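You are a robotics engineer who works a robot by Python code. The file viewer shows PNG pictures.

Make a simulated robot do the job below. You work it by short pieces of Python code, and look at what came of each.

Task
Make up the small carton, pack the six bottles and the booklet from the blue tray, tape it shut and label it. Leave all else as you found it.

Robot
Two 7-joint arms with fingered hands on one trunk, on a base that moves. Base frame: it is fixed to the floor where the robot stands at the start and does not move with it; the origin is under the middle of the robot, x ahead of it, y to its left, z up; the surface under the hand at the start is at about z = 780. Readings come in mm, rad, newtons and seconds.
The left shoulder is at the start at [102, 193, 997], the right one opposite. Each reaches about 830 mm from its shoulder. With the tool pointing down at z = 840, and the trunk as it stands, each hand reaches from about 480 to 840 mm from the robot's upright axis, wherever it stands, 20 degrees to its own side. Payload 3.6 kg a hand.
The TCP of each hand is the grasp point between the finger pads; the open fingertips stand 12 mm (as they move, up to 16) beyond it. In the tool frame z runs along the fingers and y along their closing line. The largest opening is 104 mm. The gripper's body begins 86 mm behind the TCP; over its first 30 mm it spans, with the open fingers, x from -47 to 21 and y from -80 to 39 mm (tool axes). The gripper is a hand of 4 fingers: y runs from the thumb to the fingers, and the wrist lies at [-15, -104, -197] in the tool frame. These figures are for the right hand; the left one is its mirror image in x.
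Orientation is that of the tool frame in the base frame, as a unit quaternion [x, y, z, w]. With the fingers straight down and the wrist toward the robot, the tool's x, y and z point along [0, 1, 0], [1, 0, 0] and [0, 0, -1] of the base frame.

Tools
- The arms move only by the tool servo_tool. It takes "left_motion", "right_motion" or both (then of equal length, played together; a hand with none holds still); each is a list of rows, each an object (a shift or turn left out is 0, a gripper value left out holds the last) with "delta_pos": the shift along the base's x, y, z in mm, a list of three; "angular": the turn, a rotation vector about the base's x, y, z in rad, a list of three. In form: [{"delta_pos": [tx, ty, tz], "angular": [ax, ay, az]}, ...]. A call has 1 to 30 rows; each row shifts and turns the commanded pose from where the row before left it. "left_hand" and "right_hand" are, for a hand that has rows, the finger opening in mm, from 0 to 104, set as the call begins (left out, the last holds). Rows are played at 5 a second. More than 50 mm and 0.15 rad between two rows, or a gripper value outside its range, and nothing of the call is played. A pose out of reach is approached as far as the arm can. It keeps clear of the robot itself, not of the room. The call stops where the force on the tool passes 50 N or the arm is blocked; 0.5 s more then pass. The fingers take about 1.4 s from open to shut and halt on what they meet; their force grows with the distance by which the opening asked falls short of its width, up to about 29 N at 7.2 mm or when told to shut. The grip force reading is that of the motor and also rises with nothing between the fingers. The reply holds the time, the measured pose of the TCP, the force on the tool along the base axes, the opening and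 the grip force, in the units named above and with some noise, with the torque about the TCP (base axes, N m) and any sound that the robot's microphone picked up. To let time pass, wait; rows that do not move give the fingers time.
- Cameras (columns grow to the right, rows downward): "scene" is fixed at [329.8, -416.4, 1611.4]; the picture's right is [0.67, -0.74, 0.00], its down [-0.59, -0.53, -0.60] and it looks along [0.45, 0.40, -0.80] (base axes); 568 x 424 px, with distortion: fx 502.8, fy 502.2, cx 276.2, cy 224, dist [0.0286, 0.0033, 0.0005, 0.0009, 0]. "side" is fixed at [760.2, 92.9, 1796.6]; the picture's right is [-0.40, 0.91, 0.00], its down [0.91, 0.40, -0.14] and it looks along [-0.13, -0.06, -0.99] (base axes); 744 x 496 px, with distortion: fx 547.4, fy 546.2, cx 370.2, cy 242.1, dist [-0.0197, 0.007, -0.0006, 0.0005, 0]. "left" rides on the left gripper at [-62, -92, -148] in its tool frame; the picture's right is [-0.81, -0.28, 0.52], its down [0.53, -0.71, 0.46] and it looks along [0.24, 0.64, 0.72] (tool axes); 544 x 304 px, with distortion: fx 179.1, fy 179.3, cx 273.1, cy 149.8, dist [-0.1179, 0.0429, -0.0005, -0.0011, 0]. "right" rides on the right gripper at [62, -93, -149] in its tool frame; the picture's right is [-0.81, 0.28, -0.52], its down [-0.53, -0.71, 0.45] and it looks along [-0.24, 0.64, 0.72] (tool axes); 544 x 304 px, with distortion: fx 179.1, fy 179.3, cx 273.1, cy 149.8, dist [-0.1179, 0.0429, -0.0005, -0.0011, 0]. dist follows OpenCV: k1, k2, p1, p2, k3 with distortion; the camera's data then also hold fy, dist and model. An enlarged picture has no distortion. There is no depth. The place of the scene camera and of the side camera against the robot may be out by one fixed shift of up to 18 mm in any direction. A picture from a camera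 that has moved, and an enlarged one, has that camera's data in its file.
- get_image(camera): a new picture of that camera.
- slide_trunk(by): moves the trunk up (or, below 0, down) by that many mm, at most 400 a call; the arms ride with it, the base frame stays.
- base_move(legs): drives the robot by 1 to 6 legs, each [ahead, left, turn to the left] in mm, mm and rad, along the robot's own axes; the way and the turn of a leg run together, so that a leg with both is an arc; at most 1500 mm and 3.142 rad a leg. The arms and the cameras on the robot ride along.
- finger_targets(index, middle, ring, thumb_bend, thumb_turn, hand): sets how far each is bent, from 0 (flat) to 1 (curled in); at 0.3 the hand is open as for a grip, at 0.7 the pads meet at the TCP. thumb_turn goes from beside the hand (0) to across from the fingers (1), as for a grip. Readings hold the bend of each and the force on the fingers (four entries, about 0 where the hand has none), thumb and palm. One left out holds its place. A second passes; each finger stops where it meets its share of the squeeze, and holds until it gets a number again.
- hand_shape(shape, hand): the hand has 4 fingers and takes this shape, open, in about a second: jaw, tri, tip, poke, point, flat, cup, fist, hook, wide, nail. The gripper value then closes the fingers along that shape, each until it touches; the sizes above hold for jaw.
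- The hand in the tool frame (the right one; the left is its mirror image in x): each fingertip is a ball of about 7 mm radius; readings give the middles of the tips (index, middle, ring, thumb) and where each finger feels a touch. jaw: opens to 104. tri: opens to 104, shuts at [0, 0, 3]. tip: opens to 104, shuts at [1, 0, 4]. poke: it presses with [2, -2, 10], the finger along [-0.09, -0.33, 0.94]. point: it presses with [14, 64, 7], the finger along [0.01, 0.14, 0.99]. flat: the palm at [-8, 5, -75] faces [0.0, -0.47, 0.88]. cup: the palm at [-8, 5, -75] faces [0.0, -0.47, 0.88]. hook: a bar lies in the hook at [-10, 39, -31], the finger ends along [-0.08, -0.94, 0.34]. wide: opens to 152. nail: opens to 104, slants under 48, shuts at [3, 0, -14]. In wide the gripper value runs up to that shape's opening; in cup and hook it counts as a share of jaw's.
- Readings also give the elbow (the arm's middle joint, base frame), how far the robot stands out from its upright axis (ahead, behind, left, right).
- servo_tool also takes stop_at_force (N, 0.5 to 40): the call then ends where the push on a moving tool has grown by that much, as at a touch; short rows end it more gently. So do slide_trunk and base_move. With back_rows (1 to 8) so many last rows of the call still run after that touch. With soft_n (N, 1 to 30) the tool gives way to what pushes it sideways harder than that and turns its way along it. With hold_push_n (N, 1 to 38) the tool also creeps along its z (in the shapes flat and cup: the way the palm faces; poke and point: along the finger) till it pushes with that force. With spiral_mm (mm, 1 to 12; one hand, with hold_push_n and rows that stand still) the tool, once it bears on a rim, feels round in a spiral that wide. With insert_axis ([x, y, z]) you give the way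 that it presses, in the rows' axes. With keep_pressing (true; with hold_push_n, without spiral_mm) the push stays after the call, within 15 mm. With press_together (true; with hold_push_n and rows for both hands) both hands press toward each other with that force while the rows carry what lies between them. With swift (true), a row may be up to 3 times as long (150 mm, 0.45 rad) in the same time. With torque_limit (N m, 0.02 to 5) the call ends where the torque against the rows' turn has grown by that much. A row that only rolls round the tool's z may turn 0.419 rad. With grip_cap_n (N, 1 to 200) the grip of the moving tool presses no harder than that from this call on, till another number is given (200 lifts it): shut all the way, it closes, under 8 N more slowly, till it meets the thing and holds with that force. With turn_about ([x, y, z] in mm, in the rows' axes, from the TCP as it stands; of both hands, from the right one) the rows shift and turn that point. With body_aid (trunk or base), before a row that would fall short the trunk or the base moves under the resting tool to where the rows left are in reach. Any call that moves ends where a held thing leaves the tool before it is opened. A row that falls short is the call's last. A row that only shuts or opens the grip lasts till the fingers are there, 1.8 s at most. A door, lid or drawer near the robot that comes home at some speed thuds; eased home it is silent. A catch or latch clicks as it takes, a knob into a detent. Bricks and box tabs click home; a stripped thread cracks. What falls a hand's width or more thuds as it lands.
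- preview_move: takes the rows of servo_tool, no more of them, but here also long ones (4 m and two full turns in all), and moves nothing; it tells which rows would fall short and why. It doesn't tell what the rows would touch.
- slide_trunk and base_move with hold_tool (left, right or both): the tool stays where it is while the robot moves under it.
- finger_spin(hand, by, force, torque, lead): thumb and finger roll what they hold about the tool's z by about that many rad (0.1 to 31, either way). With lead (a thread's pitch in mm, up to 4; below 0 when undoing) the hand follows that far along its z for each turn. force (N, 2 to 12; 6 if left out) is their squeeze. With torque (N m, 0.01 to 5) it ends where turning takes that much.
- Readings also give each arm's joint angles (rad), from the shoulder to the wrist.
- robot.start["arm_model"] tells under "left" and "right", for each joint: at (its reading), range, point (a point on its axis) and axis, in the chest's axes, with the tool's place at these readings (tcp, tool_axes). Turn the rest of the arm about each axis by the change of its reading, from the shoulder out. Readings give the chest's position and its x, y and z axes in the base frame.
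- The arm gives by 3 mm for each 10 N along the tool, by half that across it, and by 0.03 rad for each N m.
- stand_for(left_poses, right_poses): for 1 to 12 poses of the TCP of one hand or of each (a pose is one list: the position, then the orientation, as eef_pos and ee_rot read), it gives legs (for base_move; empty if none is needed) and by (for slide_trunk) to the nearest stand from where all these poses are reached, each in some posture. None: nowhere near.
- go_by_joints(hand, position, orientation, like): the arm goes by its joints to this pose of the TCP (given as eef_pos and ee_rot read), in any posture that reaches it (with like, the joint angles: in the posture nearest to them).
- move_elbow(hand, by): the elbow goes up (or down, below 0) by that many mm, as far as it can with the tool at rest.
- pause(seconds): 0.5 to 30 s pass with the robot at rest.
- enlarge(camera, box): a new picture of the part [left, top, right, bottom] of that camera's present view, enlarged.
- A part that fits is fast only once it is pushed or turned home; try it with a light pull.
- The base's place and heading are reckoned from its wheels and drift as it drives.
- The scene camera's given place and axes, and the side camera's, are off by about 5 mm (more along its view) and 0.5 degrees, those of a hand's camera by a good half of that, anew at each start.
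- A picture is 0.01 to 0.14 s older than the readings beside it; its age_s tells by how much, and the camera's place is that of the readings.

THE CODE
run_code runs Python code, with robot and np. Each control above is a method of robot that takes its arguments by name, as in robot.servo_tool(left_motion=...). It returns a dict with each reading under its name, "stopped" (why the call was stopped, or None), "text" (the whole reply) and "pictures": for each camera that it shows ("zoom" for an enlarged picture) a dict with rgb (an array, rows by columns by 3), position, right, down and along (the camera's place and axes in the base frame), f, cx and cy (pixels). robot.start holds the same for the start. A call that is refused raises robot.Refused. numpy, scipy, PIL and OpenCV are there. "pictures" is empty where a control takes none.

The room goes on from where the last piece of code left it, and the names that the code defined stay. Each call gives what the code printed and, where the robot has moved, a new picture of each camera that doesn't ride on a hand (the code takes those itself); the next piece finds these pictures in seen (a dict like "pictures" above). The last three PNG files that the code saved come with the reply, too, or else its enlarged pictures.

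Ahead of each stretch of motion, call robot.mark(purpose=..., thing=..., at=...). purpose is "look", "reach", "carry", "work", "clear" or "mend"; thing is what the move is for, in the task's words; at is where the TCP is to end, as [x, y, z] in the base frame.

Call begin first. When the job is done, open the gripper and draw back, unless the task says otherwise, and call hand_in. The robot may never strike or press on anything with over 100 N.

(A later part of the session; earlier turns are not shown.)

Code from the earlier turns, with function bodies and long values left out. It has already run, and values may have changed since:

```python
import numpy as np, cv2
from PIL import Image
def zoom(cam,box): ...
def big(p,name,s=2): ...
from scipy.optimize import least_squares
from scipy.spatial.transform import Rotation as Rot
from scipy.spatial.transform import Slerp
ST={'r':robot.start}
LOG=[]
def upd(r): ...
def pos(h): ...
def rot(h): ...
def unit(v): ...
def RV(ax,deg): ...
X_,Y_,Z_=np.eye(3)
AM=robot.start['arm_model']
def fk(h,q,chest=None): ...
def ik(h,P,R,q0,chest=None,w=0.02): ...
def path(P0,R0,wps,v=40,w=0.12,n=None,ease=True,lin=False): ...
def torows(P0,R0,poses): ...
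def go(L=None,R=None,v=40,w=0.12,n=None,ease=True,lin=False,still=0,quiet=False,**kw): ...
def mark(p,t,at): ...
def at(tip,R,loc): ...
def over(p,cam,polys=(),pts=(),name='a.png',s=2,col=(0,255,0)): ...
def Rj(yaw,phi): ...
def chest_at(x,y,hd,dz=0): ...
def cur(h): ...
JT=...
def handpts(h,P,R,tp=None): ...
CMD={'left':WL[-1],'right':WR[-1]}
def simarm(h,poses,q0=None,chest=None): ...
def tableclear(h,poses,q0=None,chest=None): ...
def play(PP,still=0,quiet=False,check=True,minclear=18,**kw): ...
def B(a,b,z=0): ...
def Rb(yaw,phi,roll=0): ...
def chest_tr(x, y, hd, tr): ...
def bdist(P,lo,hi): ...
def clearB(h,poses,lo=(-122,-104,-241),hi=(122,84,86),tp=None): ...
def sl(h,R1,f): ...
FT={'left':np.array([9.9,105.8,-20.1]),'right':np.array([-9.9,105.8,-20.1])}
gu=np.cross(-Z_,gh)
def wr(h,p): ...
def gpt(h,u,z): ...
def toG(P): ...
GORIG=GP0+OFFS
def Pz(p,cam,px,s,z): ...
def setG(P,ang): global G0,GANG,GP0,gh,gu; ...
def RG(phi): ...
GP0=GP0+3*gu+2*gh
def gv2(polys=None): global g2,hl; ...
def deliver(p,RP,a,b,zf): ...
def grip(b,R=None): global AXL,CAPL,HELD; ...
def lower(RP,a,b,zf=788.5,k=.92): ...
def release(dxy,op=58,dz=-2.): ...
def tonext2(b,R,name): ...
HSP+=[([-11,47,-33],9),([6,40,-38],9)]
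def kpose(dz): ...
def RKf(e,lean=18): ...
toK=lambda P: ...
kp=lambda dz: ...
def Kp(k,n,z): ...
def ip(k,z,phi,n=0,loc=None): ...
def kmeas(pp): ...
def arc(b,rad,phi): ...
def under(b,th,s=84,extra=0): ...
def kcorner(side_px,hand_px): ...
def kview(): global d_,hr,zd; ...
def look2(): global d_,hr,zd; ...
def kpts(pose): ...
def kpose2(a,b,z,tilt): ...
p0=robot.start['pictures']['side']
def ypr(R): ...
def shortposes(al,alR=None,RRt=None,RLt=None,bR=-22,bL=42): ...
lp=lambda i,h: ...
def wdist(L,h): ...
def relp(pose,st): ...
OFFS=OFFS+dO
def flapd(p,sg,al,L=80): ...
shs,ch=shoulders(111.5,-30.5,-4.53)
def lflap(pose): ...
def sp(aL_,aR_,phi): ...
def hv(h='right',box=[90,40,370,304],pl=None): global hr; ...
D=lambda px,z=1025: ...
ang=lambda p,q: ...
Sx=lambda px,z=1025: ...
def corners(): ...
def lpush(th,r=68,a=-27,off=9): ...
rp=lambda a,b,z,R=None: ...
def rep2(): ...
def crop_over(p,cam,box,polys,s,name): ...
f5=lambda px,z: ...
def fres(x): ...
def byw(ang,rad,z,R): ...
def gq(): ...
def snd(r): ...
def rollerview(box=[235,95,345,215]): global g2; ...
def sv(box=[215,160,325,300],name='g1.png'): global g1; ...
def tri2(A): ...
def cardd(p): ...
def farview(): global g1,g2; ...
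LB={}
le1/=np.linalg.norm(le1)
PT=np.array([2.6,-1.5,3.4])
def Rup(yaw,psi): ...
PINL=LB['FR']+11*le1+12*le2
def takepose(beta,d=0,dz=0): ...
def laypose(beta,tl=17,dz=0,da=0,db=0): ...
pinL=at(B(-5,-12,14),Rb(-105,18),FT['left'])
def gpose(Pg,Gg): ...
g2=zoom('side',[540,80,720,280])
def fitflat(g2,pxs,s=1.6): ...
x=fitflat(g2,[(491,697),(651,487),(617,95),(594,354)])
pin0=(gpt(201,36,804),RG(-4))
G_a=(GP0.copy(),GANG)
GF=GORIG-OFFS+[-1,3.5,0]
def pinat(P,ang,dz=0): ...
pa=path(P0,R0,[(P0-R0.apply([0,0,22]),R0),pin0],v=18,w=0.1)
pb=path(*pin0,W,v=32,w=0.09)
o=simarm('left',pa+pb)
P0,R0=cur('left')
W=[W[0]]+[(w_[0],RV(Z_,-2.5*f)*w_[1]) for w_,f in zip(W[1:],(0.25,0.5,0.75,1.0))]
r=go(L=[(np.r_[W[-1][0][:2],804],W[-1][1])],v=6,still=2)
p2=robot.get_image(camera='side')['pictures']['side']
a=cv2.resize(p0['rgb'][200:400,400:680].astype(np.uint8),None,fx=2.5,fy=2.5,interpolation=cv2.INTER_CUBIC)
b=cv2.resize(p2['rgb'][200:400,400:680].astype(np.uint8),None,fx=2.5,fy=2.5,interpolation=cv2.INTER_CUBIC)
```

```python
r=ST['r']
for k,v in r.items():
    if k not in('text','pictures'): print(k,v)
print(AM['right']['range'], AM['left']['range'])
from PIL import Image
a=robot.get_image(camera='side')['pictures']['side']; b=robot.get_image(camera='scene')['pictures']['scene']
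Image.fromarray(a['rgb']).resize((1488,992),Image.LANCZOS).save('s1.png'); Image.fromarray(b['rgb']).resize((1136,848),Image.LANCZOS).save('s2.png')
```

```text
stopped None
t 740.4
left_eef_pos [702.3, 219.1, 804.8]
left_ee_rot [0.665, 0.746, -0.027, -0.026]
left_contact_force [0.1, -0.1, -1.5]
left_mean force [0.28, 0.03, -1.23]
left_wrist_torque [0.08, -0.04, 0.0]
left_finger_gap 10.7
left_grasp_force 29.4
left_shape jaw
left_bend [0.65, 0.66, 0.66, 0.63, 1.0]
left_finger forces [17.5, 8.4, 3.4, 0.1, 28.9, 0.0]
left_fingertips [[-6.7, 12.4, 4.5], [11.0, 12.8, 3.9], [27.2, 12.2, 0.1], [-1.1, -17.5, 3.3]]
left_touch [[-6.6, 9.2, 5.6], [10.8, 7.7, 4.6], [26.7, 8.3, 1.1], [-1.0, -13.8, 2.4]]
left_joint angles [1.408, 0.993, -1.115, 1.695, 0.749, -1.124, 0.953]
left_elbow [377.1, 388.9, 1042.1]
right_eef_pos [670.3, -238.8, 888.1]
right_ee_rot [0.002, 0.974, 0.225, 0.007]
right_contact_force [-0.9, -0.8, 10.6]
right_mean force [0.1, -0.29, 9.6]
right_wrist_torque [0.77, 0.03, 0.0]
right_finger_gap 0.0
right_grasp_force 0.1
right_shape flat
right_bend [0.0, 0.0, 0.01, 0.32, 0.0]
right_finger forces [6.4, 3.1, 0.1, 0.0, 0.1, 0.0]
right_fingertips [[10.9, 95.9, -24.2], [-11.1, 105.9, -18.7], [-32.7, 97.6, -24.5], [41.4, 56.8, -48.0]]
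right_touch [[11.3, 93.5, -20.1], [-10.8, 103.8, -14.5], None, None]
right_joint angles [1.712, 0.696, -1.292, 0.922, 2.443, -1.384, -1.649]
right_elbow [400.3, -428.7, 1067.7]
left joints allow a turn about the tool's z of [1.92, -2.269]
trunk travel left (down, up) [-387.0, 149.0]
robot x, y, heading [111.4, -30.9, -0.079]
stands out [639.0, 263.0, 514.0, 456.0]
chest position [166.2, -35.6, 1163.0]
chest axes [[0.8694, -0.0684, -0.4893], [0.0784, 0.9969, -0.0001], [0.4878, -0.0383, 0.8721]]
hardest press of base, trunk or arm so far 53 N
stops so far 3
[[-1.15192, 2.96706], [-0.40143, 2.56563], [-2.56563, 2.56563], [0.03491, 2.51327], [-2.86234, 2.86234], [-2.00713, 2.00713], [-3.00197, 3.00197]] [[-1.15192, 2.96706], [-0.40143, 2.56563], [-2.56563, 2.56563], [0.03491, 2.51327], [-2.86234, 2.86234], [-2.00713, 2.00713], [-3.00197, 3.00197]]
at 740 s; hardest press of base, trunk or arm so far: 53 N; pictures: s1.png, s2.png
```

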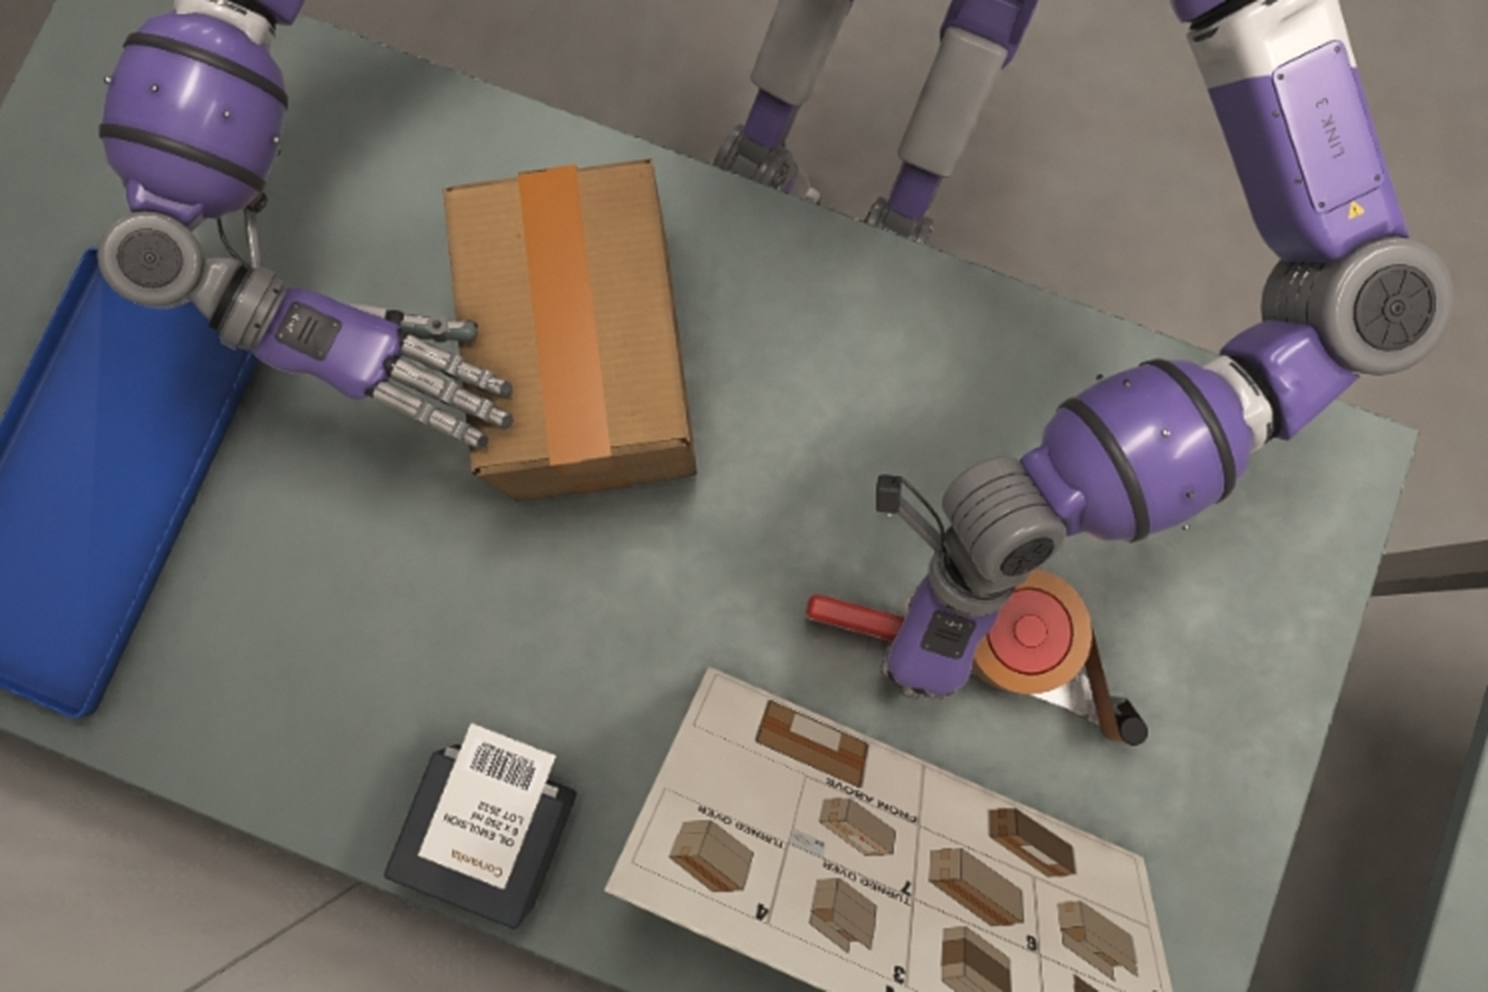

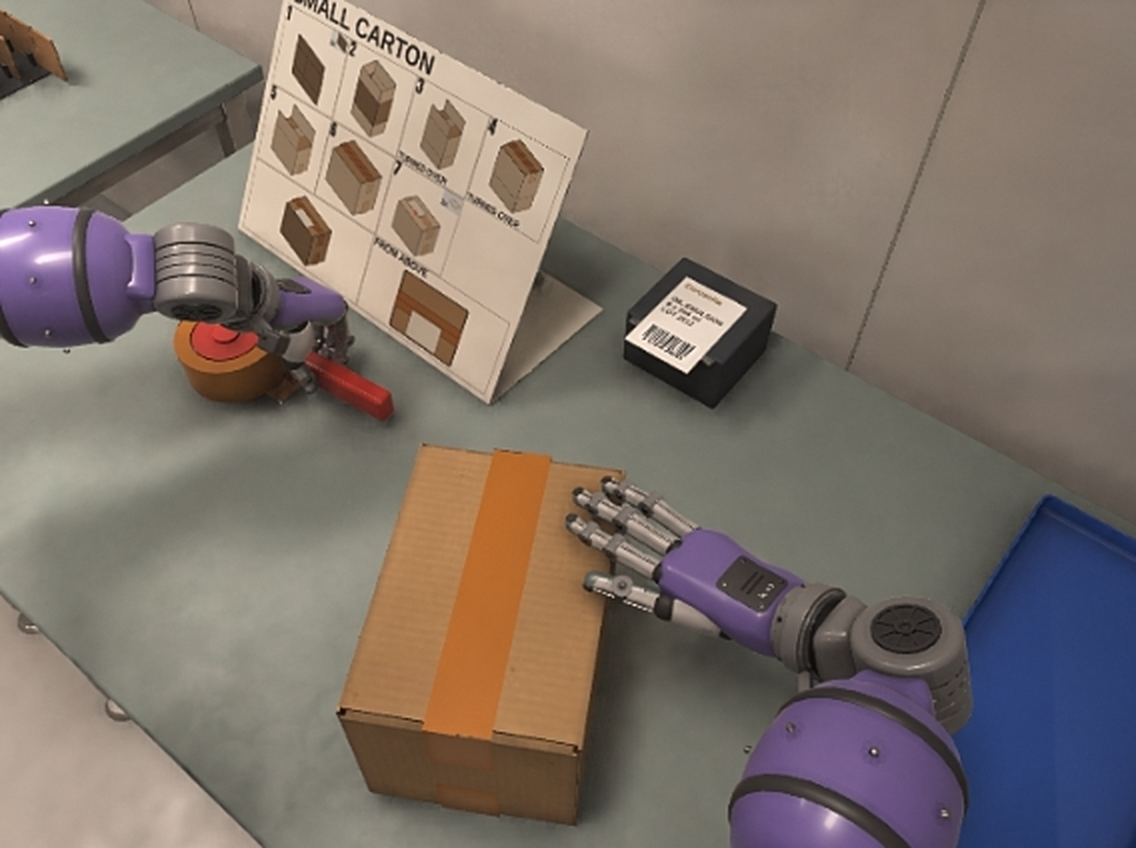

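```python
z1=zoom('scene',[170,75,270,195]); big(z1,'z1.png',2)
z2=zoom('side',[360,335,470,445]); im=Image.fromarray(z2['rgb'].astype(np.uint8)).rotate(180-24,Image.BICUBIC,expand=True); im=im.resize((int(im.width*1.6),int(im.height*1.6)),Image.LANCZOS); im.save('z2.png')
z3=zoom('scene',[300,120,400,210]); over(z3,'scene',[np.array(list(LB.values())+[list(LB.values())[0]]) if isinstance(LB,dict) else np.r_[LB,LB[:1]]],[PINL],'z3.png',2)
print(LB,PINL,z1['rgb'].shape)
```

```text
{'FR': array([916.1, -92.1, 855.4]), 'FL': array([911.5, -16.3, 855.2]), 'BL': array([1024.5,   -9.6,  857.3]), 'BR': array([1029.3,  -85. ,  856.8]), 'lipR': array([ 941.3, -101.9,  854.7]), 'lipL': array([934.5,  -3.2, 855.9])} [926.4 -79.4 855.3] (421, 568, 3)
at 740 s; hardest press of base, trunk or arm so far: 53 N; pictures: z1.png, z2.png, z3.png
```

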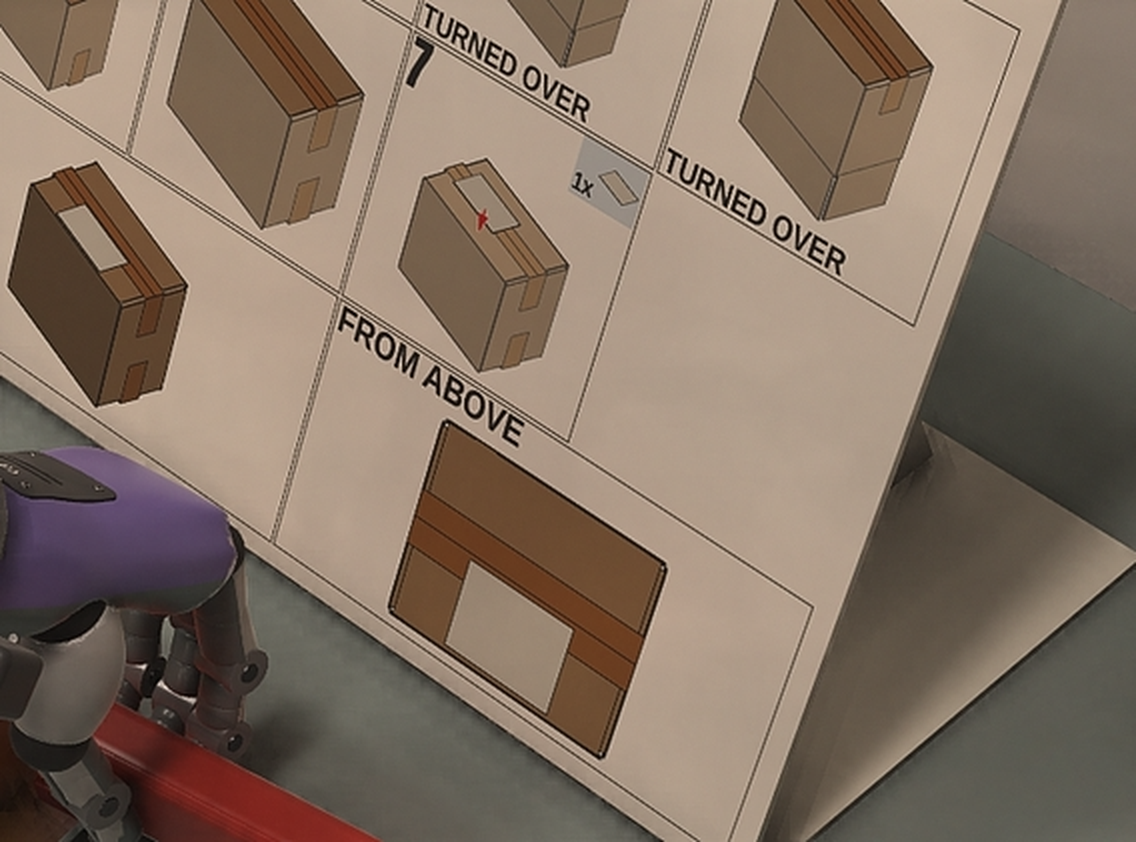

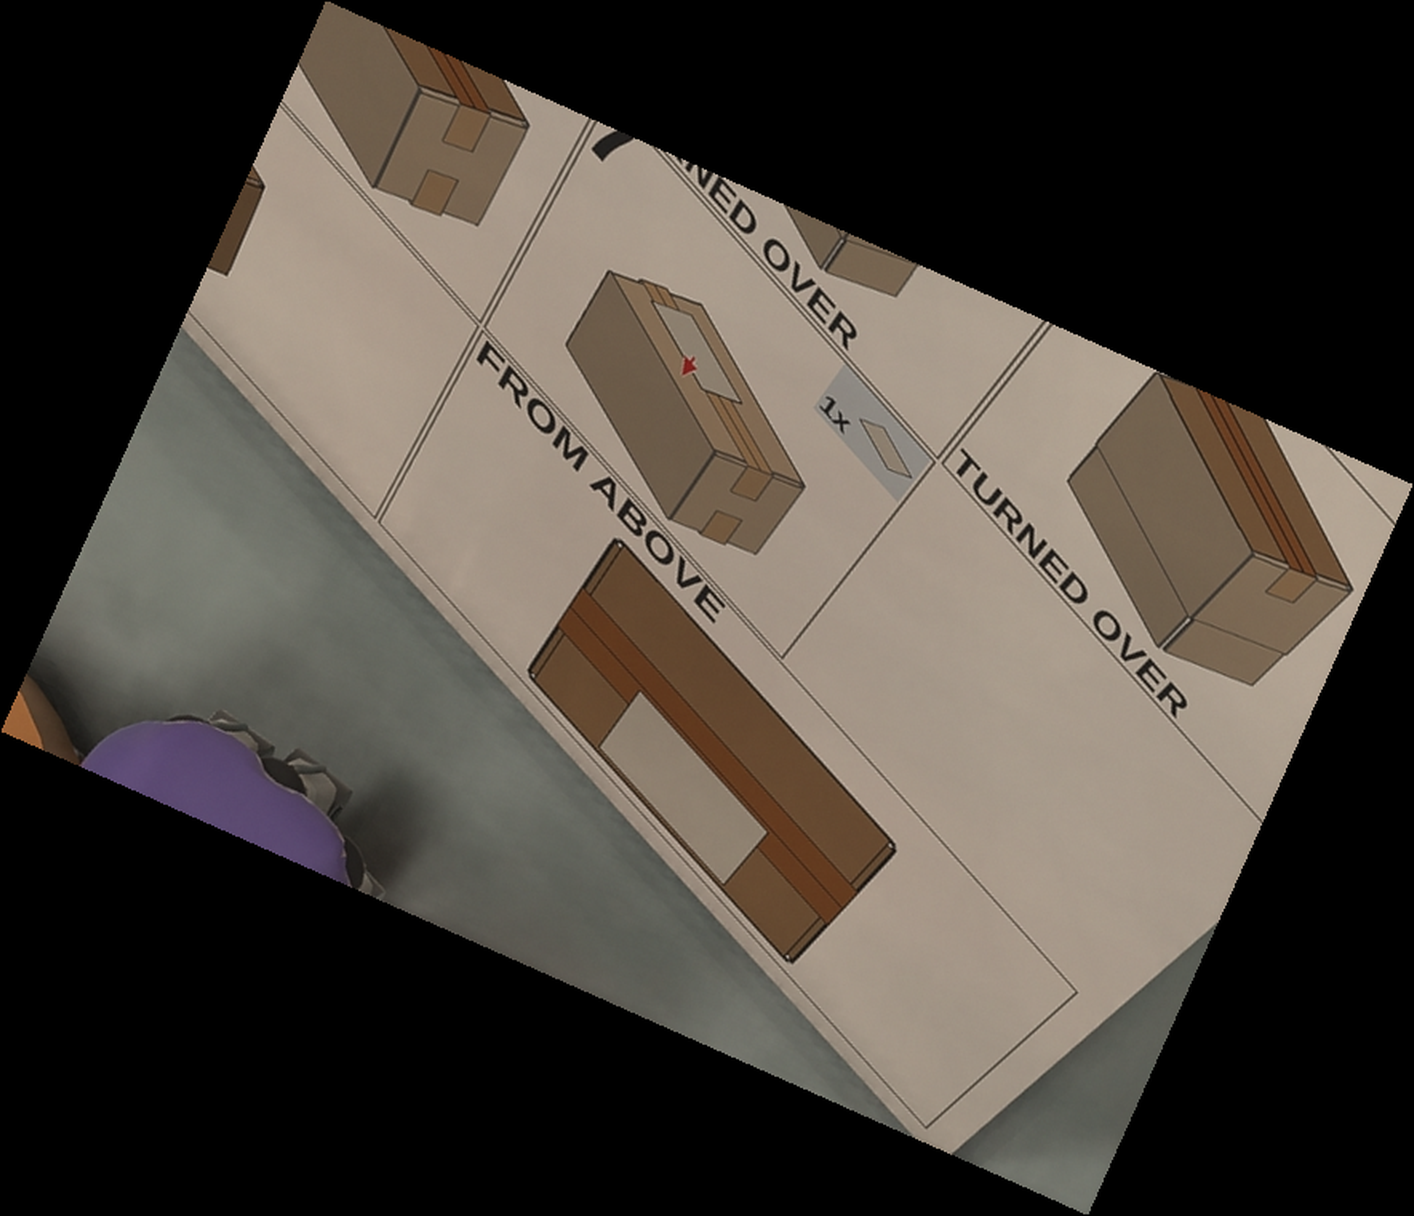

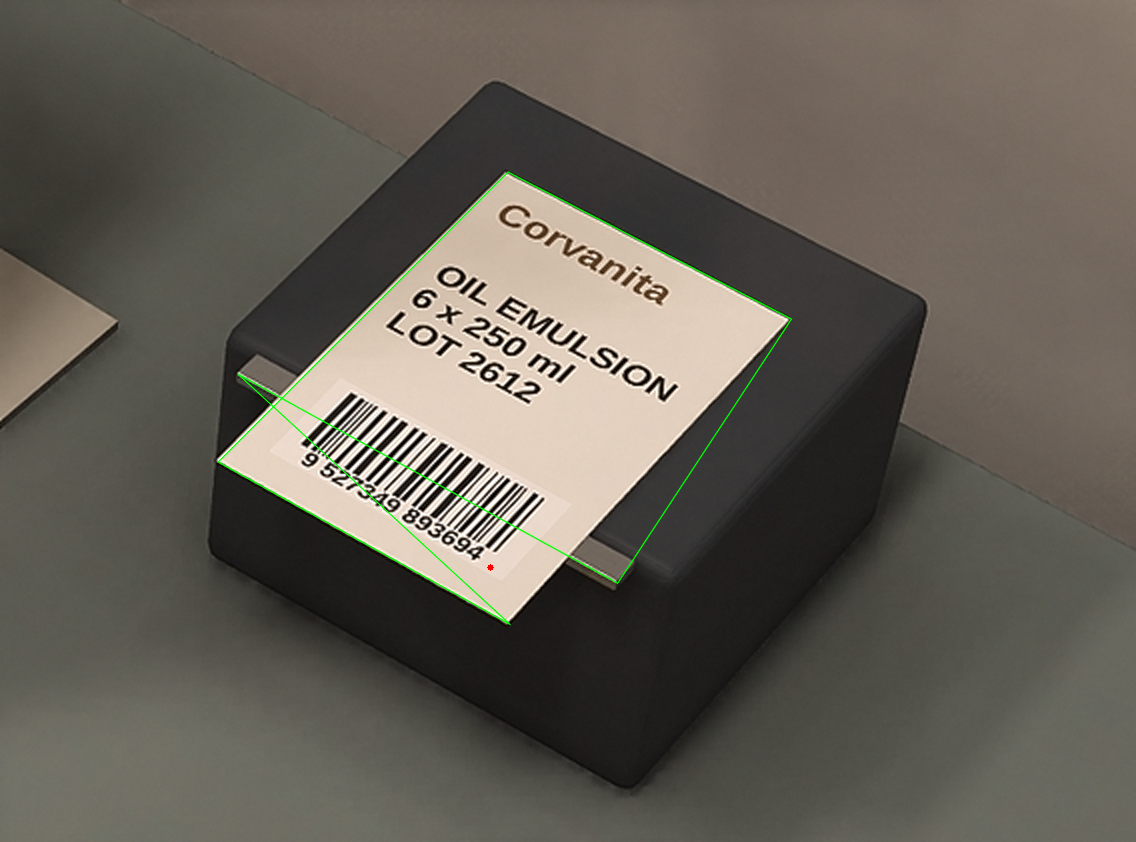

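```python
seenb=[]
for l in LOG:
    b=tuple(np.round(l['robot x, y, heading'],2))+(round(l['chest position'][2],-1),)
    if not seenb or np.abs(np.array(b[:3])-seenb[-1][1][:3]).max()>0.03 : seenb.append((l['t'],np.array(b)))
for t,b in seenb: print(t,b[:2],round(np.degrees(b[2]),1),b[3])
print(JT, PT, FT, HSP if 'HSP' in globals() else None)
print(robot.start['text'][:3000])
```

```text
0.9 [ 0.2 -2.6] 0.0 1010.0
86.3 [ 0.3 -2.6] 0.0 1010.0
88.2 [ 0.2 -2.6] 0.0 1010.0
93.0 [-57.1   1.9] -26.4 1010.0
97.4 [-57.1   2. ] -26.4 1010.0
102.7 [-57.    1.9] -26.4 1010.0
107.0 [-57.1   1.9] -26.4 1010.0
110.4 [-57.1   2. ] -26.4 1010.0
114.9 [-57.2   2. ] -26.4 1010.0
116.2 [-57.2   1.9] -26.4 1010.0
117.8 [-57.1   2. ] -26.4 1010.0
124.0 [-57.1   1.9] -26.4 1080.0
132.6 [-57.1   2. ] -26.4 1080.0
139.5 [109.   38.1] -25.8 1080.0
142.2 [109.   38.2] -25.8 1080.0
147.4 [109.1  38.2] -25.8 1080.0
158.7 [121.1  83.1] -16.0 1160.0
163.4 [121.2  83.3] -16.0 1160.0
221.0 [122.8 -45.3] 0.0 1160.0
230.1 [122.9 -45.3] 0.0 1160.0
232.6 [122.8 -45.3] 0.0 1160.0
237.7 [122.9 -45.3] 0.0 1160.0
241.2 [122.8 -45.3] 0.0 1160.0
252.4 [122.9 -45.3] 0.0 1160.0
254.3 [122.8 -45.3] 0.0 1160.0
260.3 [122.9 -45.3] 0.0 1150.0
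266.9 [122.8 -45.3] 0.0 1150.0
277.2 [122.9 -45.3] 0.0 1150.0
277.9 [122.8 -45.3] 0.0 1150.0
283.0 [122.9 -45.3] 0.0 1160.0
288.4 [122.8 -45.3] 0.0 1160.0
331.8 [122.9 -45.3] 0.0 1150.0
334.5 [122.8 -45.3] 0.0 1150.0
336.4 [122.9 -45.3] 0.0 1150.0
338.7 [122.8 -45.3] 0.0 1150.0
341.8 [122.9 -45.3] 0.0 1150.0
348.3 [122.8 -45.3] 0.0 1160.0
362.0 [ 175.1 -358.1] 25.8 1150.0
367.1 [ 174.9 -357.8] 25.8 1160.0
466.7 [ 174.8 -357.8] 25.8 1160.0
471.5 [ 174.9 -357.8] 25.8 1160.0
485.5 [ 174.9 -357.7] 25.8 1160.0
488.3 [ 174.9 -357.8] 25.8 1160.0
499.7 [ 174.9 -357.7] 25.8 1160.0
501.0 [ 174.9 -357.8] 25.8 1160.0
566.9 [111.5 -30.5] -4.6 1160.0
575.4 [111.5 -30.9] -4.6 1160.0
577.5 [111.4 -30.9] -4.6 1160.0
580.6 [111.3 -30.9] -4.6 1160.0
581.4 [111.4 -30.9] -4.6 1160.0
{'right': array([[  6. ,  58.4,   2.5],
       [-11. ,  58.8,   4. ],
       [-28. ,  59.5,   0. ],
       [  0.5, -59. ,   2. ]]), 'left': array([[ -6.2,  58.4,   1.9],
       [ 11.2,  58.9,   3.3],
       [ 27.3,  60.1,  -0.4],
       [  0.7, -59. ,   2. ]])} [ 2.6 -1.5  3.4] {'left': array([ 10.8, 104.5, -18. ]), 'right': array([-10.4, 104. , -18. ])} [([0, -30, -75], 17), ([0, -38, -100], 20), ([-15, -40, -100], 24), ([6, 35, -42], 10), ([-11, 35, -42], 10), ([-28, 35, -42], 10), ([6, 28, -78], 13), ([-33, 26, -78], 13), ([-30, -5, -100], 18), ([0, -32, -25], 10), ([62, -93, -149], 20), ([-27, 25, 0], 8), ([6, 28, 4], 8), ([0, -28, 2], 8), (array([ -15.2,  -28.6, -148. ]), 1), (array([ -30.7,  -32. , -145.4]), 1), (array([ -41.9,  -41.1, -138.6]), 1), (array([ -46. ,  -53.5, -129.2]), 1), (array([ -41.7,  -65.9, -119.9]), 1), (array([ -30.3,  -74.9, -113.1]), 1), (array([ -14.7,  -78.1, -110.7]), 1), (array([   0.7,  -74.7, -113.3]), 1), (array([  12. ,  -65.5, -120.2]), 1), (array([  16. ,  -53.1, -129.5]),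 1), (array([  11.7,  -40.8, -138.8]), 1), (array([   0.3,  -31.8, -145.6]), 1), (array([ -15.2,  -28.6, -148. ]), 1), (array([ -15.3,  -34.4, -162.4]), 1), (array([ -32.7,  -38.2, -159.5]), 1), (array([ -45.4,  -48.6, -151.7]), 1), (array([ -50. ,  -62.6, -141.2]), 1), (array([ -45.1,  -76.5, -130.7]), 1), (array([ -32.2,  -86.7, -123. ]), 1), (array([ -14.7,  -90.3, -120.3]), 1), (array([   2.8,  -86.4, -123.2]), 1), (array([  15.5,  -76.1, -131. ]), 1), (array([  20. ,  -62.1, -141.5]), 1), (array([  15.2,  -48.2, -152. ]), 1), (array([   2.3,  -38. , -159.7]), 1), (array([ -15.3,  -34.4, -162.4]), 1), ([-11, 47, -33], 9), ([6, 40, -38], 9)]
t: 0.0
left_eef_pos: [461.6, 96.9, 1000.2]
left_ee_rot: [0.706, 0.708, 0.0, 0.0]
left_contact_force: [0.2, 1.0, -0.3]
left_wrist_torque: [-0.01, 0.0, 0.01]
left_finger_gap: 103.7
left_grasp_force: 0.1
left_shape: jaw
left_bend: [0.3, 0.3, 0.3, 0.3, 0.97]
left_finger forces: [0.0, 0.0, 0.0, 0.0, 0.0, 0.0]
left_fingertips: [[-6.2, 58.4, 1.9], [11.2, 58.9, 3.3], [27.3, 60.1, -0.4], [0.7, -59.0, 2.0]]
left_joint angles: [2.384, 0.649, -0.972, 2.162, 1.379, -2.011, 1.351]
left_elbow: [359.6, 365.2, 1051.9]
right_eef_pos: [480.8, -296.6, 897.8]
right_ee_rot: [0.707, 0.707, 0.001, 0.0]
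right_contact_force: [-0.5, -0.5, -0.3]
right_wrist_torque: [0.0, -0.03, -0.04]
right_finger_gap: 103.6
right_grasp_force: 0.1
right_shape: jaw
right_bend: [0.3, 0.3, 0.3, 0.3, 0.97]
right_finger forces: [0.0, 0.1, 0.0, 0.0, 0.1, 0.0]
right_fingertips: [[6.1, 58.2, 3.3], [-10.6, 58.6, 4.2], [-27.9, 59.3, 0.0], [0.5, -59.1, 1.8]]
right_joint angles: [1.431, 1.18, -0.246, 2.243, 1.196, -1.724, 0.714]
right_elbow: [210.1, -477.2, 927.7]
trunk travel left (down, up): [-225.0, 311.0]
robot x, y, heading: [0.2, -2.6, 0.002]
stands out: [557.0, 294.0, 436.0, 556.0]
chest position: [86.1, 0.6, 1008.2]
chest axes: [[0.7872, 0.0, -0.6166], [0.0, 1.0, 0.0], [0.6166, 0.0, 0.7872]]
at 740 s; hardest press of base, trunk or arm so far: 53 N; pictures: none, as the robot has not moved
```

```python
def armclear(pts,lo=(-120,-84.5,-161),hi=(120,84.5,5)):
    mb=mt=1e9
    for a,b,r_ in((pts[1],pts[3],55),(pts[3],pts[5],62)):
        for f in np.linspace(0,1,11):
            p=a+f*(b-a); edge=352-0.04*p[1]
            mb=min(mb,bdist(p,lo,hi)-r_); mt=min(mt,np.hypot(max(0,edge-p[0]),max(0,p[2]-780))-r_)
    return round(mb),round(mt)
def seq(beta):
    tk=takepose(beta); pre=takepose(beta,45); hi_=takepose(beta,110,90)
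    off=(tk[0]-45*le1+25*Z_,tk[1]); ly=laypose(beta); lyh=laypose(beta,dz=45)
    mid=(np.array([790,-170,1010.]),Slerp([0,1],Rot.concatenate([tk[1],lyh[1]]))(0.45))
    return hi_,pre,tk,off,mid,lyh,ly
for beta in(75,65):
  for st,tr in(((200,-314,20),160),((200,-314,20),130),((215,-330,28),160),((230,-300,20),160),((200,-280,20),160),((230,-330,35),160),((200,-250,10),160)):
    ch=chest_tr(*st,tr) if tr!=160 else chest_at(*st)
    S=seq(beta); q,e,a,pts=ik('right',*S[0],[1.5,0.8,-1.0,1.0,2.0,-1.2,1.4],ch)
    pp=path(*S[0],S[1:],v=25,w=0.1,ease=False); o=simarm('right',pp,q,ch)
    sh=o[0][1][1]
    print(beta,st,tr,'sh',sh.round(0),'take d',round(np.linalg.norm(wr('right',S[2])-sh)),'lay d',round(np.linalg.norm(wr('right',S[-1])-sh)),'err',round(max(x[2] for x in o),1),'clear',np.min([armclear(x[1]) for x in o],0),'q0',q.round(1),'qend',o[-1][0].round(1),'elb',o[-1][1][3].round(0))
```

```text
75 (200, -314, 20) 160 sh [ 334. -471. 1153.] take d 603 lay d 278 err 0.3 clear [ 94 145] q0 [ 1.7  0.7 -1.1  1.2  1.7 -1.   2.4] qend [ 1.8  1.1 -1.3  2.4  1.5 -1.2  2.9] elb [ 583. -656. 1108.]
75 (200, -314, 20) 130 sh [ 337. -469. 1119.] take d 592 lay d 276 err 0.2 clear [ 94 145] q0 [ 1.8  0.7 -1.1  1.2  1.7 -1.1  2.5] qend [ 1.9  1.1 -1.2  2.4  1.6 -1.3  2.9] elb [ 589. -652. 1085.]
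75 (215, -330, 28) 160 sh [ 370. -466. 1153.] take d 570 lay d 244 err 1.1 clear [ 94 145] q0 [ 1.6  0.9 -1.1  1.4  1.7 -1.   2.6] qend [ 2.7  1.1 -2.4  2.5  1.6 -0.8  3. ] elb [ 616. -643. 1232.]
75 (230, -300, 20) 160 sh [ 364. -457. 1153.] take d 572 lay d 245 err 0.2 clear [ 94 145] q0 [ 1.6  0.8 -1.1  1.4  1.6 -1.   2.5] qend [ 1.7  1.1 -1.2  2.5  1.5 -1.2  3. ] elb [ 601. -655. 1103.]
75 (200, -280, 20) 160 sh [ 334. -437. 1153.] take d 592 lay d 267 err 0.3 clear [ 94 145] q0 [ 1.7  0.7 -1.1  1.2  1.7 -1.   2.4] qend [ 1.7  1.2 -1.2  2.4  1.6 -1.2  2.8] elb [ 556. -654. 1115.]
75 (230, -330, 35) 160 sh [ 400. -446. 1153.] take d 536 lay d 208 err 18.1 clear [ 94 106] q0 [ 1.5  1.1 -1.   1.6  1.7 -0.9  2.6] qend [ 0.8  0.8 -0.1  2.5  1.5 -1.9  2.9] elb [ 603. -569.  948.]
75 (200, -250, 10) 160 sh [ 305. -427. 1153.] take d 616 lay d 294 err 3.6 clear [ 84 145] q0 [ 1.8  0.5 -1.2  1.   1.8 -1.1  2.2] qend [ 1.8  1.  -1.3  2.3  1.6 -1.2  2.7] elb [ 523. -648. 1110.]
65 (200, -314, 20) 160 sh [ 334. -471. 1153.] take d 582 lay d 247 err 5.5 clear [70 79] q0 [ 1.5  0.7 -0.9  1.4  1.3 -1.   2.8] qend [ 1.   0.5 -0.3  2.5  1.1 -1.9  2.9] elb [ 524. -562.  921.]
65 (200, -314, 20) 130 sh [ 337. -469. 1119.] take d 570 lay d 245 err 12.7 clear [70 70] q0 [ 1.6  0.7 -0.9  1.5  1.3 -1.1  2.9] qend [ 1.1  0.6 -0.3  2.5  1.3 -1.9  3. ] elb [ 551. -567.  912.]
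65 (215, -330, 28) 160 sh [ 370. -466. 1153.] take d 549 lay d 214 err 21.1 clear [70 97] q0 [ 1.3  0.8 -0.7  1.6  1.2 -1.1  2.9] qend [ 1.   0.7 -0.3  2.5  1.3 -1.8  3. ] elb [ 583. -577.  952.]
65 (230, -300, 20) 160 sh [ 364. -457. 1153.] take d 550 lay d 214 err 19.3 clear [70 94] q0 [ 1.4  0.7 -0.8  1.6  1.2 -1.1  2.9] qend [ 1.2  0.8 -0.6  2.5  1.4 -1.6  3. ] elb [ 585. -609.  991.]
65 (200, -280, 20) 160 sh [ 334. -437. 1153.] take d 569 lay d 236 err 8.4 clear [ 70 103] q0 [ 1.5  0.8 -0.9  1.5  1.4 -1.   2.8] qend [ 0.9  0.7 -0.3  2.5  1.3 -1.8  2.9] elb [ 521. -577.  945.]
65 (230, -330, 35) 160 sh [ 400. -446. 1153.] take d 515 lay d 178 err 38.1 clear [70 89] q0 [ 1.1  0.9 -0.4  1.8  1.2 -1.1  3. ] qend [ 0.9  1.  -0.3  2.5  1.5 -1.6  3. ] elb [ 629. -601. 1004.]
65 (200, -250, 10) 160 sh [ 305. -427. 1153.] take d 593 lay d 262 err 0.3 clear [ 70 145] q0 [ 1.7  0.6 -1.1  1.3  1.5 -1.   2.7] qend [ 1.7  1.1 -1.2  2.4  1.4 -1.2  2.9] elb [ 512. -654. 1091.]
at 740 s; hardest press of base, trunk or arm so far: 53 N; pictures: none, as the robot has not moved
```

```python
beta=75
for st,tr in(((205,-314,20),110),((205,-314,20),160),((210,-320,22),110),((210,-320,22),90),((215,-314,20),110)):
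    ch=chest_tr(*st,tr) if tr!=160 else chest_at(*st)
    S=seq(beta); q,e,a,pts=ik('right',*S[0],[1.5,0.8,-1.0,1.0,-1.4,1.2,-0.7],ch)
    pp=path(*S[0],S[1:],v=25,w=0.1,ease=False); o=simarm('right',pp,q,ch)
    sh=o[0][1][1]
    print(beta,st,tr,'sh',sh.round(0),'take d',round(np.linalg.norm(wr('right',S[2])-sh)),'lay d',round(np.linalg.norm(wr('right',S[-1])-sh)),'err',round(max(x[2] for x in o),1),'clear',np.min([armclear(x[1]) for x in o],0),'q0',q.round(1),'qend',o[-1][0].round(1),'elb',o[-1][1][3].round(0), 'q4 rng',np.round([min(x[0][3] for x in o),max(x[0][3] for x in o)],2))
    o=simarm('left',[pinL],ik('left',*pinL,[1.4,1.0,-1.1,1.7,0.75,-1.1,0.95],ch)[0],ch); print('   left',o[0][0].round(1),round(o[0][2],1),o[0][1][3].round(0),wr('left',pinL).round(0),armclear(o[0][1]))
STL=(205,-314,20)
restR=relp(takepose(75,110,140),STL); print(restR[0],wr('right',restR))
P,R=pos('right'),rot('right'); upR=(P+np.array([20,-40,90]),R)
q1=simarm('right',path(P,R,[upR]))[-1][0]; q2,e,a,pts=ik('right',*restR,[1.5,0.8,-1.0,1.2,-1.4,1.2,-0.7]); print(q1.round(2),q2.round(2),e,a)
TT=np.array([[2.6,27,3],[2.6,-27,3],[-11,20,-40],[-28,20,-40]])
for f in np.linspace(0,1,11):
    p_,r_,pts=fk('right',q1+f*(q2-q1)); hp=handpts('right',p_,r_,TT)
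    print(round(f,1),p_.round(0),'low',round(min(x[2]-rr for x,rr in hp)),'box',round(min(bdist(x,(-120,-84.5,-161),(120,84.5,5))-rr for x,rr in hp)),'card',round(min(cardd(x)-rr for x,rr in hp)),r_.apply(Z_).round(2),r_.apply(Y_).round(2))
```

```text
75 (205, -314, 20) 110 sh [ 346. -468. 1100.] take d 580 lay d 269 err 0.2 clear [ 94 145] q0 [ 1.8  0.7 -1.   1.3 -1.5  1.1 -0.6] qend [ 1.8  1.  -1.   2.4 -1.5  1.4 -0.2] elb [ 600. -644. 1052.] q4 rng [0.8 2.4]
   left [ 1.2  0.9 -0.5  2.1  1.9 -1.3 -0.8] 0.0 [263. 164. 949.] [ 518.   84. 1061.] (125, 126)
75 (205, -314, 20) 160 sh [ 339. -471. 1153.] take d 599 lay d 273 err 0.2 clear [ 94 145] q0 [ 1.6  0.6 -1.   1.2 -1.5  1.1 -0.7] qend [ 1.6  1.  -1.1  2.4 -1.6  1.3 -0.2] elb [ 586. -653. 1087.] q4 rng [0.6 2.4]
   left [ 1.1  0.9 -0.6  2.   1.8 -1.3 -0.9] 0.0 [246. 156. 990.] [ 518.   84. 1061.] (125, 167)
75 (210, -320, 22) 110 sh [ 356. -469. 1100.] take d 571 lay d 260 err 0.2 clear [ 94 144] q0 [ 1.7  0.7 -1.   1.3 -1.6  1.1 -0.6] qend [ 1.8  1.  -1.   2.4 -1.5  1.4 -0.1] elb [ 612. -643. 1053.] q4 rng [0.9 2.5]
   left [ 1.2  0.9 -0.5  2.   1.9 -1.4 -0.8] 0.0 [262. 157. 947.] [ 518.   84. 1061.] (125, 125)
75 (210, -320, 22) 90 sh [ 360. -467. 1081.] take d 563 lay d 260 err 0.2 clear [ 94 131] q0 [ 1.8  0.7 -1.   1.4 -1.5  1.2 -0.5] qend [ 1.8  1.  -1.   2.4 -1.4  1.4 -0.1] elb [ 619. -639. 1041.] q4 rng [1.  2.5]
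   left [ 1.3  0.9 -0.5  2.1  1.9 -1.4 -0.8] 0.0 [270. 160. 933.] [ 518.   84. 1061.] (125, 109)
75 (215, -314, 20) 110 sh [ 356. -468. 1100.] take d 570 lay d 260 err 0.2 clear [ 94 143] q0 [ 1.7  0.7 -1.   1.3 -1.6  1.1 -0.6] qend [ 1.8  1.  -1.   2.4 -1.5  1.4 -0.1] elb [ 611. -643. 1051.] q4 rng [0.9 2.5]
   left [ 1.2  0.9 -0.5  2.1  1.9 -1.3 -0.8] 0.0 [263. 167. 951.] [ 518.   84. 1061.] (125, 127)
[ 796.1 -207.2  994.3] [ 678.3 -343.5 1126.3]
[ 1.9  0.7 -1.3  0.7  2.4 -1.6 -1.6] [ 1.7  0.7 -1.   1.2 -1.5  1.1 -0.6] 0.0011464614809588874 0.001881082802789976
0.0 [ 690. -279.  978.] low 956 box 64 card 355 [ 0.   0.4 -0.9] [0.  0.9 0.4]
0.1 [ 742. -327.  924.] low 909 box 95 card 348 [ 0.2  0.1 -1. ] [0.2 1.  0.1]
0.2 [ 799. -391.  911.] low 895 box 169 card 386 [ 0.3 -0.3 -0.9] [ 0.4  0.9 -0.1]
0.3 [ 853. -443.  945.] low 926 box 191 card 428 [ 0.5 -0.6 -0.6] [ 0.5  0.8 -0.3]
0.4 [ 896. -461. 1014.] low 994 box 200 card 439 [ 0.7 -0.7 -0.3] [ 0.6  0.8 -0.3]
0.5 [ 919. -433. 1092.] low 1018 box 192 card 417 [ 0.8 -0.6  0.1] [ 0.6  0.8 -0.3]
0.6 [ 916. -368. 1150.] low 1045 box 185 card 364 [ 0.8 -0.3  0.5] [ 0.5  0.8 -0.4]
0.7 [ 892. -285. 1166.] low 1058 box 179 card 303 [0.8 0.1 0.6] [ 0.3  0.8 -0.6]
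0.8 [ 856. -216. 1134.] low 1048 box 137 card 265 [0.7 0.5 0.5] [ 0.2  0.6 -0.8]
0.9 [ 822. -186. 1068.] low 982 box 67 card 262 [0.6 0.7 0.2] [ 0.   0.3 -1. ]
1.0 [ 796. -207.  994.] low 921 box 60 card 288 [ 0.6  0.8 -0.1] [-0.1 -0.1 -1. ]
at 740 s; hardest press of base, trunk or arm so far: 53 N; pictures: none, as the robot has not moved
```

```python
def prevseq(st,dtr,beta=75,tl=17,extra=0,sign=1):
    S=list(seq(beta)); S[-1]=laypose(beta,tl); S[-2]=laypose(beta,tl,dz=45)
    if extra: S.append(laypose(beta,tl+extra,dz=10))
    M=[relp((p[0]-RV(Z_,st[2]).apply([0.14*(-dtr),0,0])+[0,0,-dtr*1.06],p[1]),st) for p in S]
    P,R=pos('right'),rot('right'); up=(P+np.array([10,-30,80]),R)
    rest=M[0]
    rv=(rest[1]*R.inv()).as_rotvec(); ax=rv/np.linalg.norm(rv); ang=np.linalg.norm(rv)
    if sign<0: ang=ang-2*np.pi
    W0=wr('right',up); W1=wr('right',rest)
    tw=[]
    for f in np.linspace(0,1,7)[1:]:
        Rf=Rot.from_rotvec(ax*ang*f)*R; Wf=W0+(W1-W0)*f; tw.append((Wf-Rf.apply([-15,-104,-197]),Rf))
    poses=[up]+tw+M[1:]
    o=simarm('right',path(P,R,poses,v=25,w=0.1,ease=False))
    t=robot.preview_move(right_motion=torows(P,R,poses))['text']
    print(st,dtr,beta,tl,extra,sign,'axis',ax.round(2),round(np.degrees(ang)),'sim end',o[-1][0].round(1),round(max(x[2] for x in o),1)); print('   ',t[:600])
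    return poses
for a in (((205,-314,20),-50,75,17,0,1),((205,-314,20),-50,75,17,10,1),((205,-314,20),-30,75,17,10,1),((210,-314,20),0,75,17,10,1),((205,-314,20),-50,75,17,10,-1)):
    ps=prevseq(*a)
```

```text
(205, -314, 20) -50 75 17 0 1 axis [-0.3 -0.8  0.6] 159 sim end [ 2.9  1.  -2.3  2.4 -1.2  0.7 -0.3] 676.3
    right hand would fall short: row 6, 7, 8, 9, 10, 11, 12, 13 (row 6: joint 7 at its end (1 is at the shoulder); short by 35.0 mm and 0.436 rad; another posture of the arm reaches the last pose; with body_aid the robot looks for a place from which the rows are in reach)
right fingertips at the last pose, as now bent (base frame): [[487.0, -173.0, 935.0], [467.0, -170.0, 922.0], [444.0, -169.0, 931.0], [513.0, -182.0, 982.0]]
(205, -314, 20) -50 75 17 10 1 axis [-0.3 -0.8  0.6] 159 sim end [ 1.8  0.5 -0.8  2.5  1.6 -2.  -2.3] 400.3
    right hand would fall short: row 6, 7, 8, 9, 10, 11, 12, 13, 14 (row 6: joint 7 at its end (1 is at the shoulder); short by 35.0 mm and 0.436 rad; another posture of the arm reaches the last pose; with body_aid the robot looks for a place from which the rows are in reach)
right fingertips at the last pose, as now bent (base frame): [[489.0, -181.0, 968.0], [468.0, -180.0, 954.0], [445.0, -178.0, 962.0], [513.0, -182.0, 1016.0]]
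(205, -314, 20) -30 75 17 10 1 axis [-0.3 -0.8  0.6] 159 sim end [ 1.9  1.  -1.4  2.5  1.2 -1.3 -2.9] 240.7
    right hand would fall short: row 6, 7, 8, 9, 10, 11, 12, 13, 14 (row 6: joint 7 at its end (1 is at the shoulder); short by 35.0 mm and 0.454 rad; another posture of the arm reaches the last pose; with body_aid the robot looks for a place from which the rows are in reach)
right fingertips at the last pose, as now bent (base frame): [[491.0, -182.0, 946.0], [471.0, -181.0, 933.0], [448.0, -178.0, 941.0], [516.0, -182.0, 995.0]]
(210, -314, 20) 0 75 17 10 1 axis [-0.3 -0.8  0.6] 159 sim end [ 1.7  0.8 -1.   2.5  1.4 -1.7 -3. ] 228.3
    right hand would fall short: row 6, 7, 8, 9, 10, 11, 12, 13, 14 (row 6: joint 7 at its end (1 is at the shoulder); short by 35.0 mm and 0.489 rad; another posture of the arm reaches the last pose; with body_aid the robot looks for a place from which the rows are in reach)
right fingertips at the last pose, as now bent (base frame): [[491.0, -180.0, 915.0], [470.0, -179.0, 901.0], [447.0, -176.0, 909.0], [516.0, -180.0, 963.0]]
(205, -314, 20) -50 75 17 10 -1 axis [-0.3 -0.8  0.6] -201 sim end [ 2.9  0.8 -2.2  2.4  2.  -0.9  2.9] 45.3
    every row is in reach
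right fingertips at the last pose, as now bent (base frame): [[489.0, -181.0, 968.0], [468.0, -180.0, 954.0], [445.0, -178.0, 962.0], [513.0, -182.0, 1016.0]]
at 740 s; hardest press of base, trunk or arm so far: 53 N; pictures: scene, side
```

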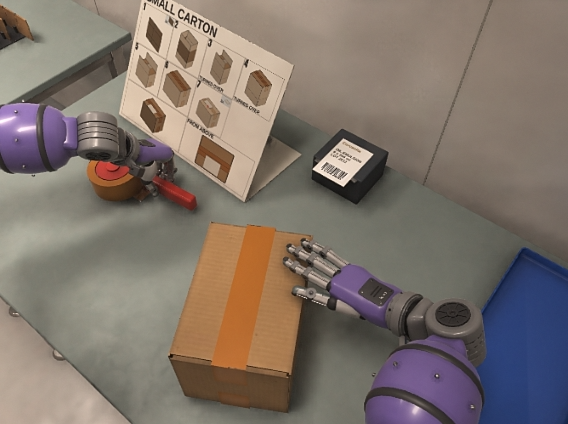

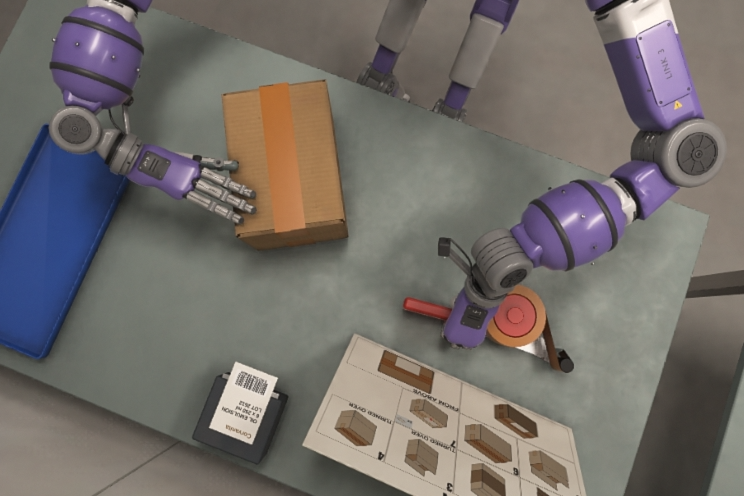

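```python
CMD.clear()
STL=(205,-314,20); DTR=-50
def fut(p): return relp((p[0]-RV(Z_,STL[2]).apply([0.14*(-DTR),0,0])+[0,0,-DTR*1.06],p[1]),STL)
restR=fut(takepose(75,105,75))
restL=fut(at(B(15,140,115),Rb(-105,18),FT['left']))
P,R=pos('right'),rot('right'); up=(P+np.array([3,-12,60]),R)
rv=(restR[1]*R.inv()).as_rotvec(); ax=unit(rv); ang=np.linalg.norm(rv)-2*np.pi
W0=wr('right',up)+[0,-10,15]; W1=wr('right',restR); tw=[]
for f in np.linspace(0,1,9)[1:]:
    Rf=Rot.from_rotvec(ax*ang*f)*R; Wf=W0+(W1-W0)*f**1.5+np.sin(np.pi*f)*np.array([0,-15,25]); tw.append((Wf-Rf.apply([-15,-104,-197]),Rf))
ppR=path(P,R,[up]+tw,v=45,w=0.145)
flt=np.array(ST['r']['right_fingertips'])
print(len(ppR),clearB('right',ppR,(-120,-84.5,-161),(120,84.5,5),flt))
print([round(min(x[2]-rr for x,rr in handpts('right',*p_,flt))) for p_ in ppR])
print([p_[0].round(0).tolist() for p_ in ppR[::3]])
o=simarm('right',ppR); print([x[0].round(1).tolist() for x in o[::4]],max(x[2] for x in o))
PL,RL=pos('left'),rot('left')
ppL=path(PL,RL,[(PL+[-3,0,45],RL),(PL+[-45,-10,140],RL),restL],v=40,w=0.12)
print(len(ppL),restL[0],wr('left',restL),[round(min(cardd(x)-rr for x,rr in handpts('left',*p_))) for p_ in ppL])
o=simarm('left',ppL); print([x[0].round(1).tolist() for x in o[::4]],max(x[2] for x in o))
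```

```text
27 [9, 48, 69, 83, 96, 106, 114, 120, 126, 131, 135, 137, 139, 140, 139, 137, 134, 130, 125, 118, 111, 102, 93, 83, 72, 55, 48]
[925, 965, 982, 995, 1006, 1016, 1025, 1033, 1042, 1048, 1043, 1036, 1028, 1018, 1006, 994, 982, 970, 956, 943, 931, 919, 908, 896, 886, 876, 872]
[[671.0, -244.0, 912.0], [677.0, -248.0, 987.0], [690.0, -237.0, 1021.0], [712.0, -225.0, 1047.0], [739.0, -219.0, 1061.0], [766.0, -215.0, 1061.0], [787.0, -214.0, 1049.0], [797.0, -212.0, 1026.0], [797.0, -207.0, 997.0]]
[[1.8, 0.7, -1.3, 0.9, 2.4, -1.4, -1.6], [1.9, 0.8, -1.3, 0.9, 2.6, -1.4, -1.1], [1.9, 0.8, -1.4, 1.0, 2.6, -1.2, -0.6], [2.0, 0.8, -1.5, 1.0, 2.7, -1.0, 0.0], [2.1, 0.8, -1.7, 1.1, 2.7, -0.8, 0.6], [2.2, 0.7, -1.9, 1.2, 2.6, -0.6, 1.3], [2.4, 0.7, -2.2, 1.2, 2.7, -0.6, 1.9]] 0.22967472920999005
21 [ 518.4  198.7 1059.6] [ 554.9  354.9 1214.8] [38, 61, 89, 121, 145, 160, 174, 189, 204, 219, 233, 248, 263, 277, 292, 305, 318, 331, 342, 350, 348]
[[1.4, 1.0, -1.1, 1.7, 0.8, -1.2, 0.9], [1.6, 1.2, -1.0, 2.0, 1.0, -1.4, 0.9], [1.6, 1.4, -0.9, 2.1, 1.4, -1.1, 0.4], [1.6, 1.5, -0.8, 2.1, 1.9, -1.0, -0.2], [1.6, 1.5, -0.8, 2.0, 2.3, -1.2, -0.8], [1.6, 1.4, -0.8, 1.8, 2.5, -1.5, -1.2]] 0.04847132236188742
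at 740 s; hardest press of base, trunk or arm so far: 53 N; pictures: none, as the robot has not moved
```

```python
mark('clear','tape gun',restL[0])
n=len(ppR); ppL=[(PL,RL)]*3+path(PL,RL,[(PL+[-2,0,42],RL),(PL+[-40,-10,135],RL),restL],v=36,w=0.12,n=n-3)
print([p_[0].round(0).tolist() for p_ in ppL[:8]])
r=play({'left':ppL,'right':ppR},left_hand=58)
print(r['right_joint angles'],r['right_elbow'],r['left_joint angles'],r['left_elbow']); snd(r)
```

```text
[[702.0, 219.0, 805.0], [702.0, 219.0, 805.0], [702.0, 219.0, 805.0], [702.0, 219.0, 822.0], [700.0, 219.0, 852.0], [692.0, 217.0, 881.0], [680.0, 213.0, 909.0], [666.0, 210.0, 935.0]]
t 746.3 stopped: None
l pos [ 519.6  198.1 1058.4] F [0.2 0.1 0.7] T [0.0, -0.01, 0.05] gap 57.5 grip 0.1 ff [0.0, 0.1, 0.0, 0.1, 0.0, 0.1]
r pos [ 791.5 -203.9  976.3] F [ 0.1  0.  -0.7] T [0.02, -0.01, -0.01] gap 96.2 grip 0.0 ff [0.0, 0.1, 0.0, 0.0, 0.1, 0.0]
   right off by [-0.5 -1.3 -6. ] 1.5 deg
[2.22, 0.719, -1.981, 1.278, 2.379, -0.656, 2.274] [408.6, -434.5, 1175.9] [1.546, 1.407, -0.775, 1.829, 2.452, -1.477, -1.157] [296.6, 455.7, 1135.9]
at 746 s; hardest press of base, trunk or arm so far: 53 N; pictures: scene, side
```

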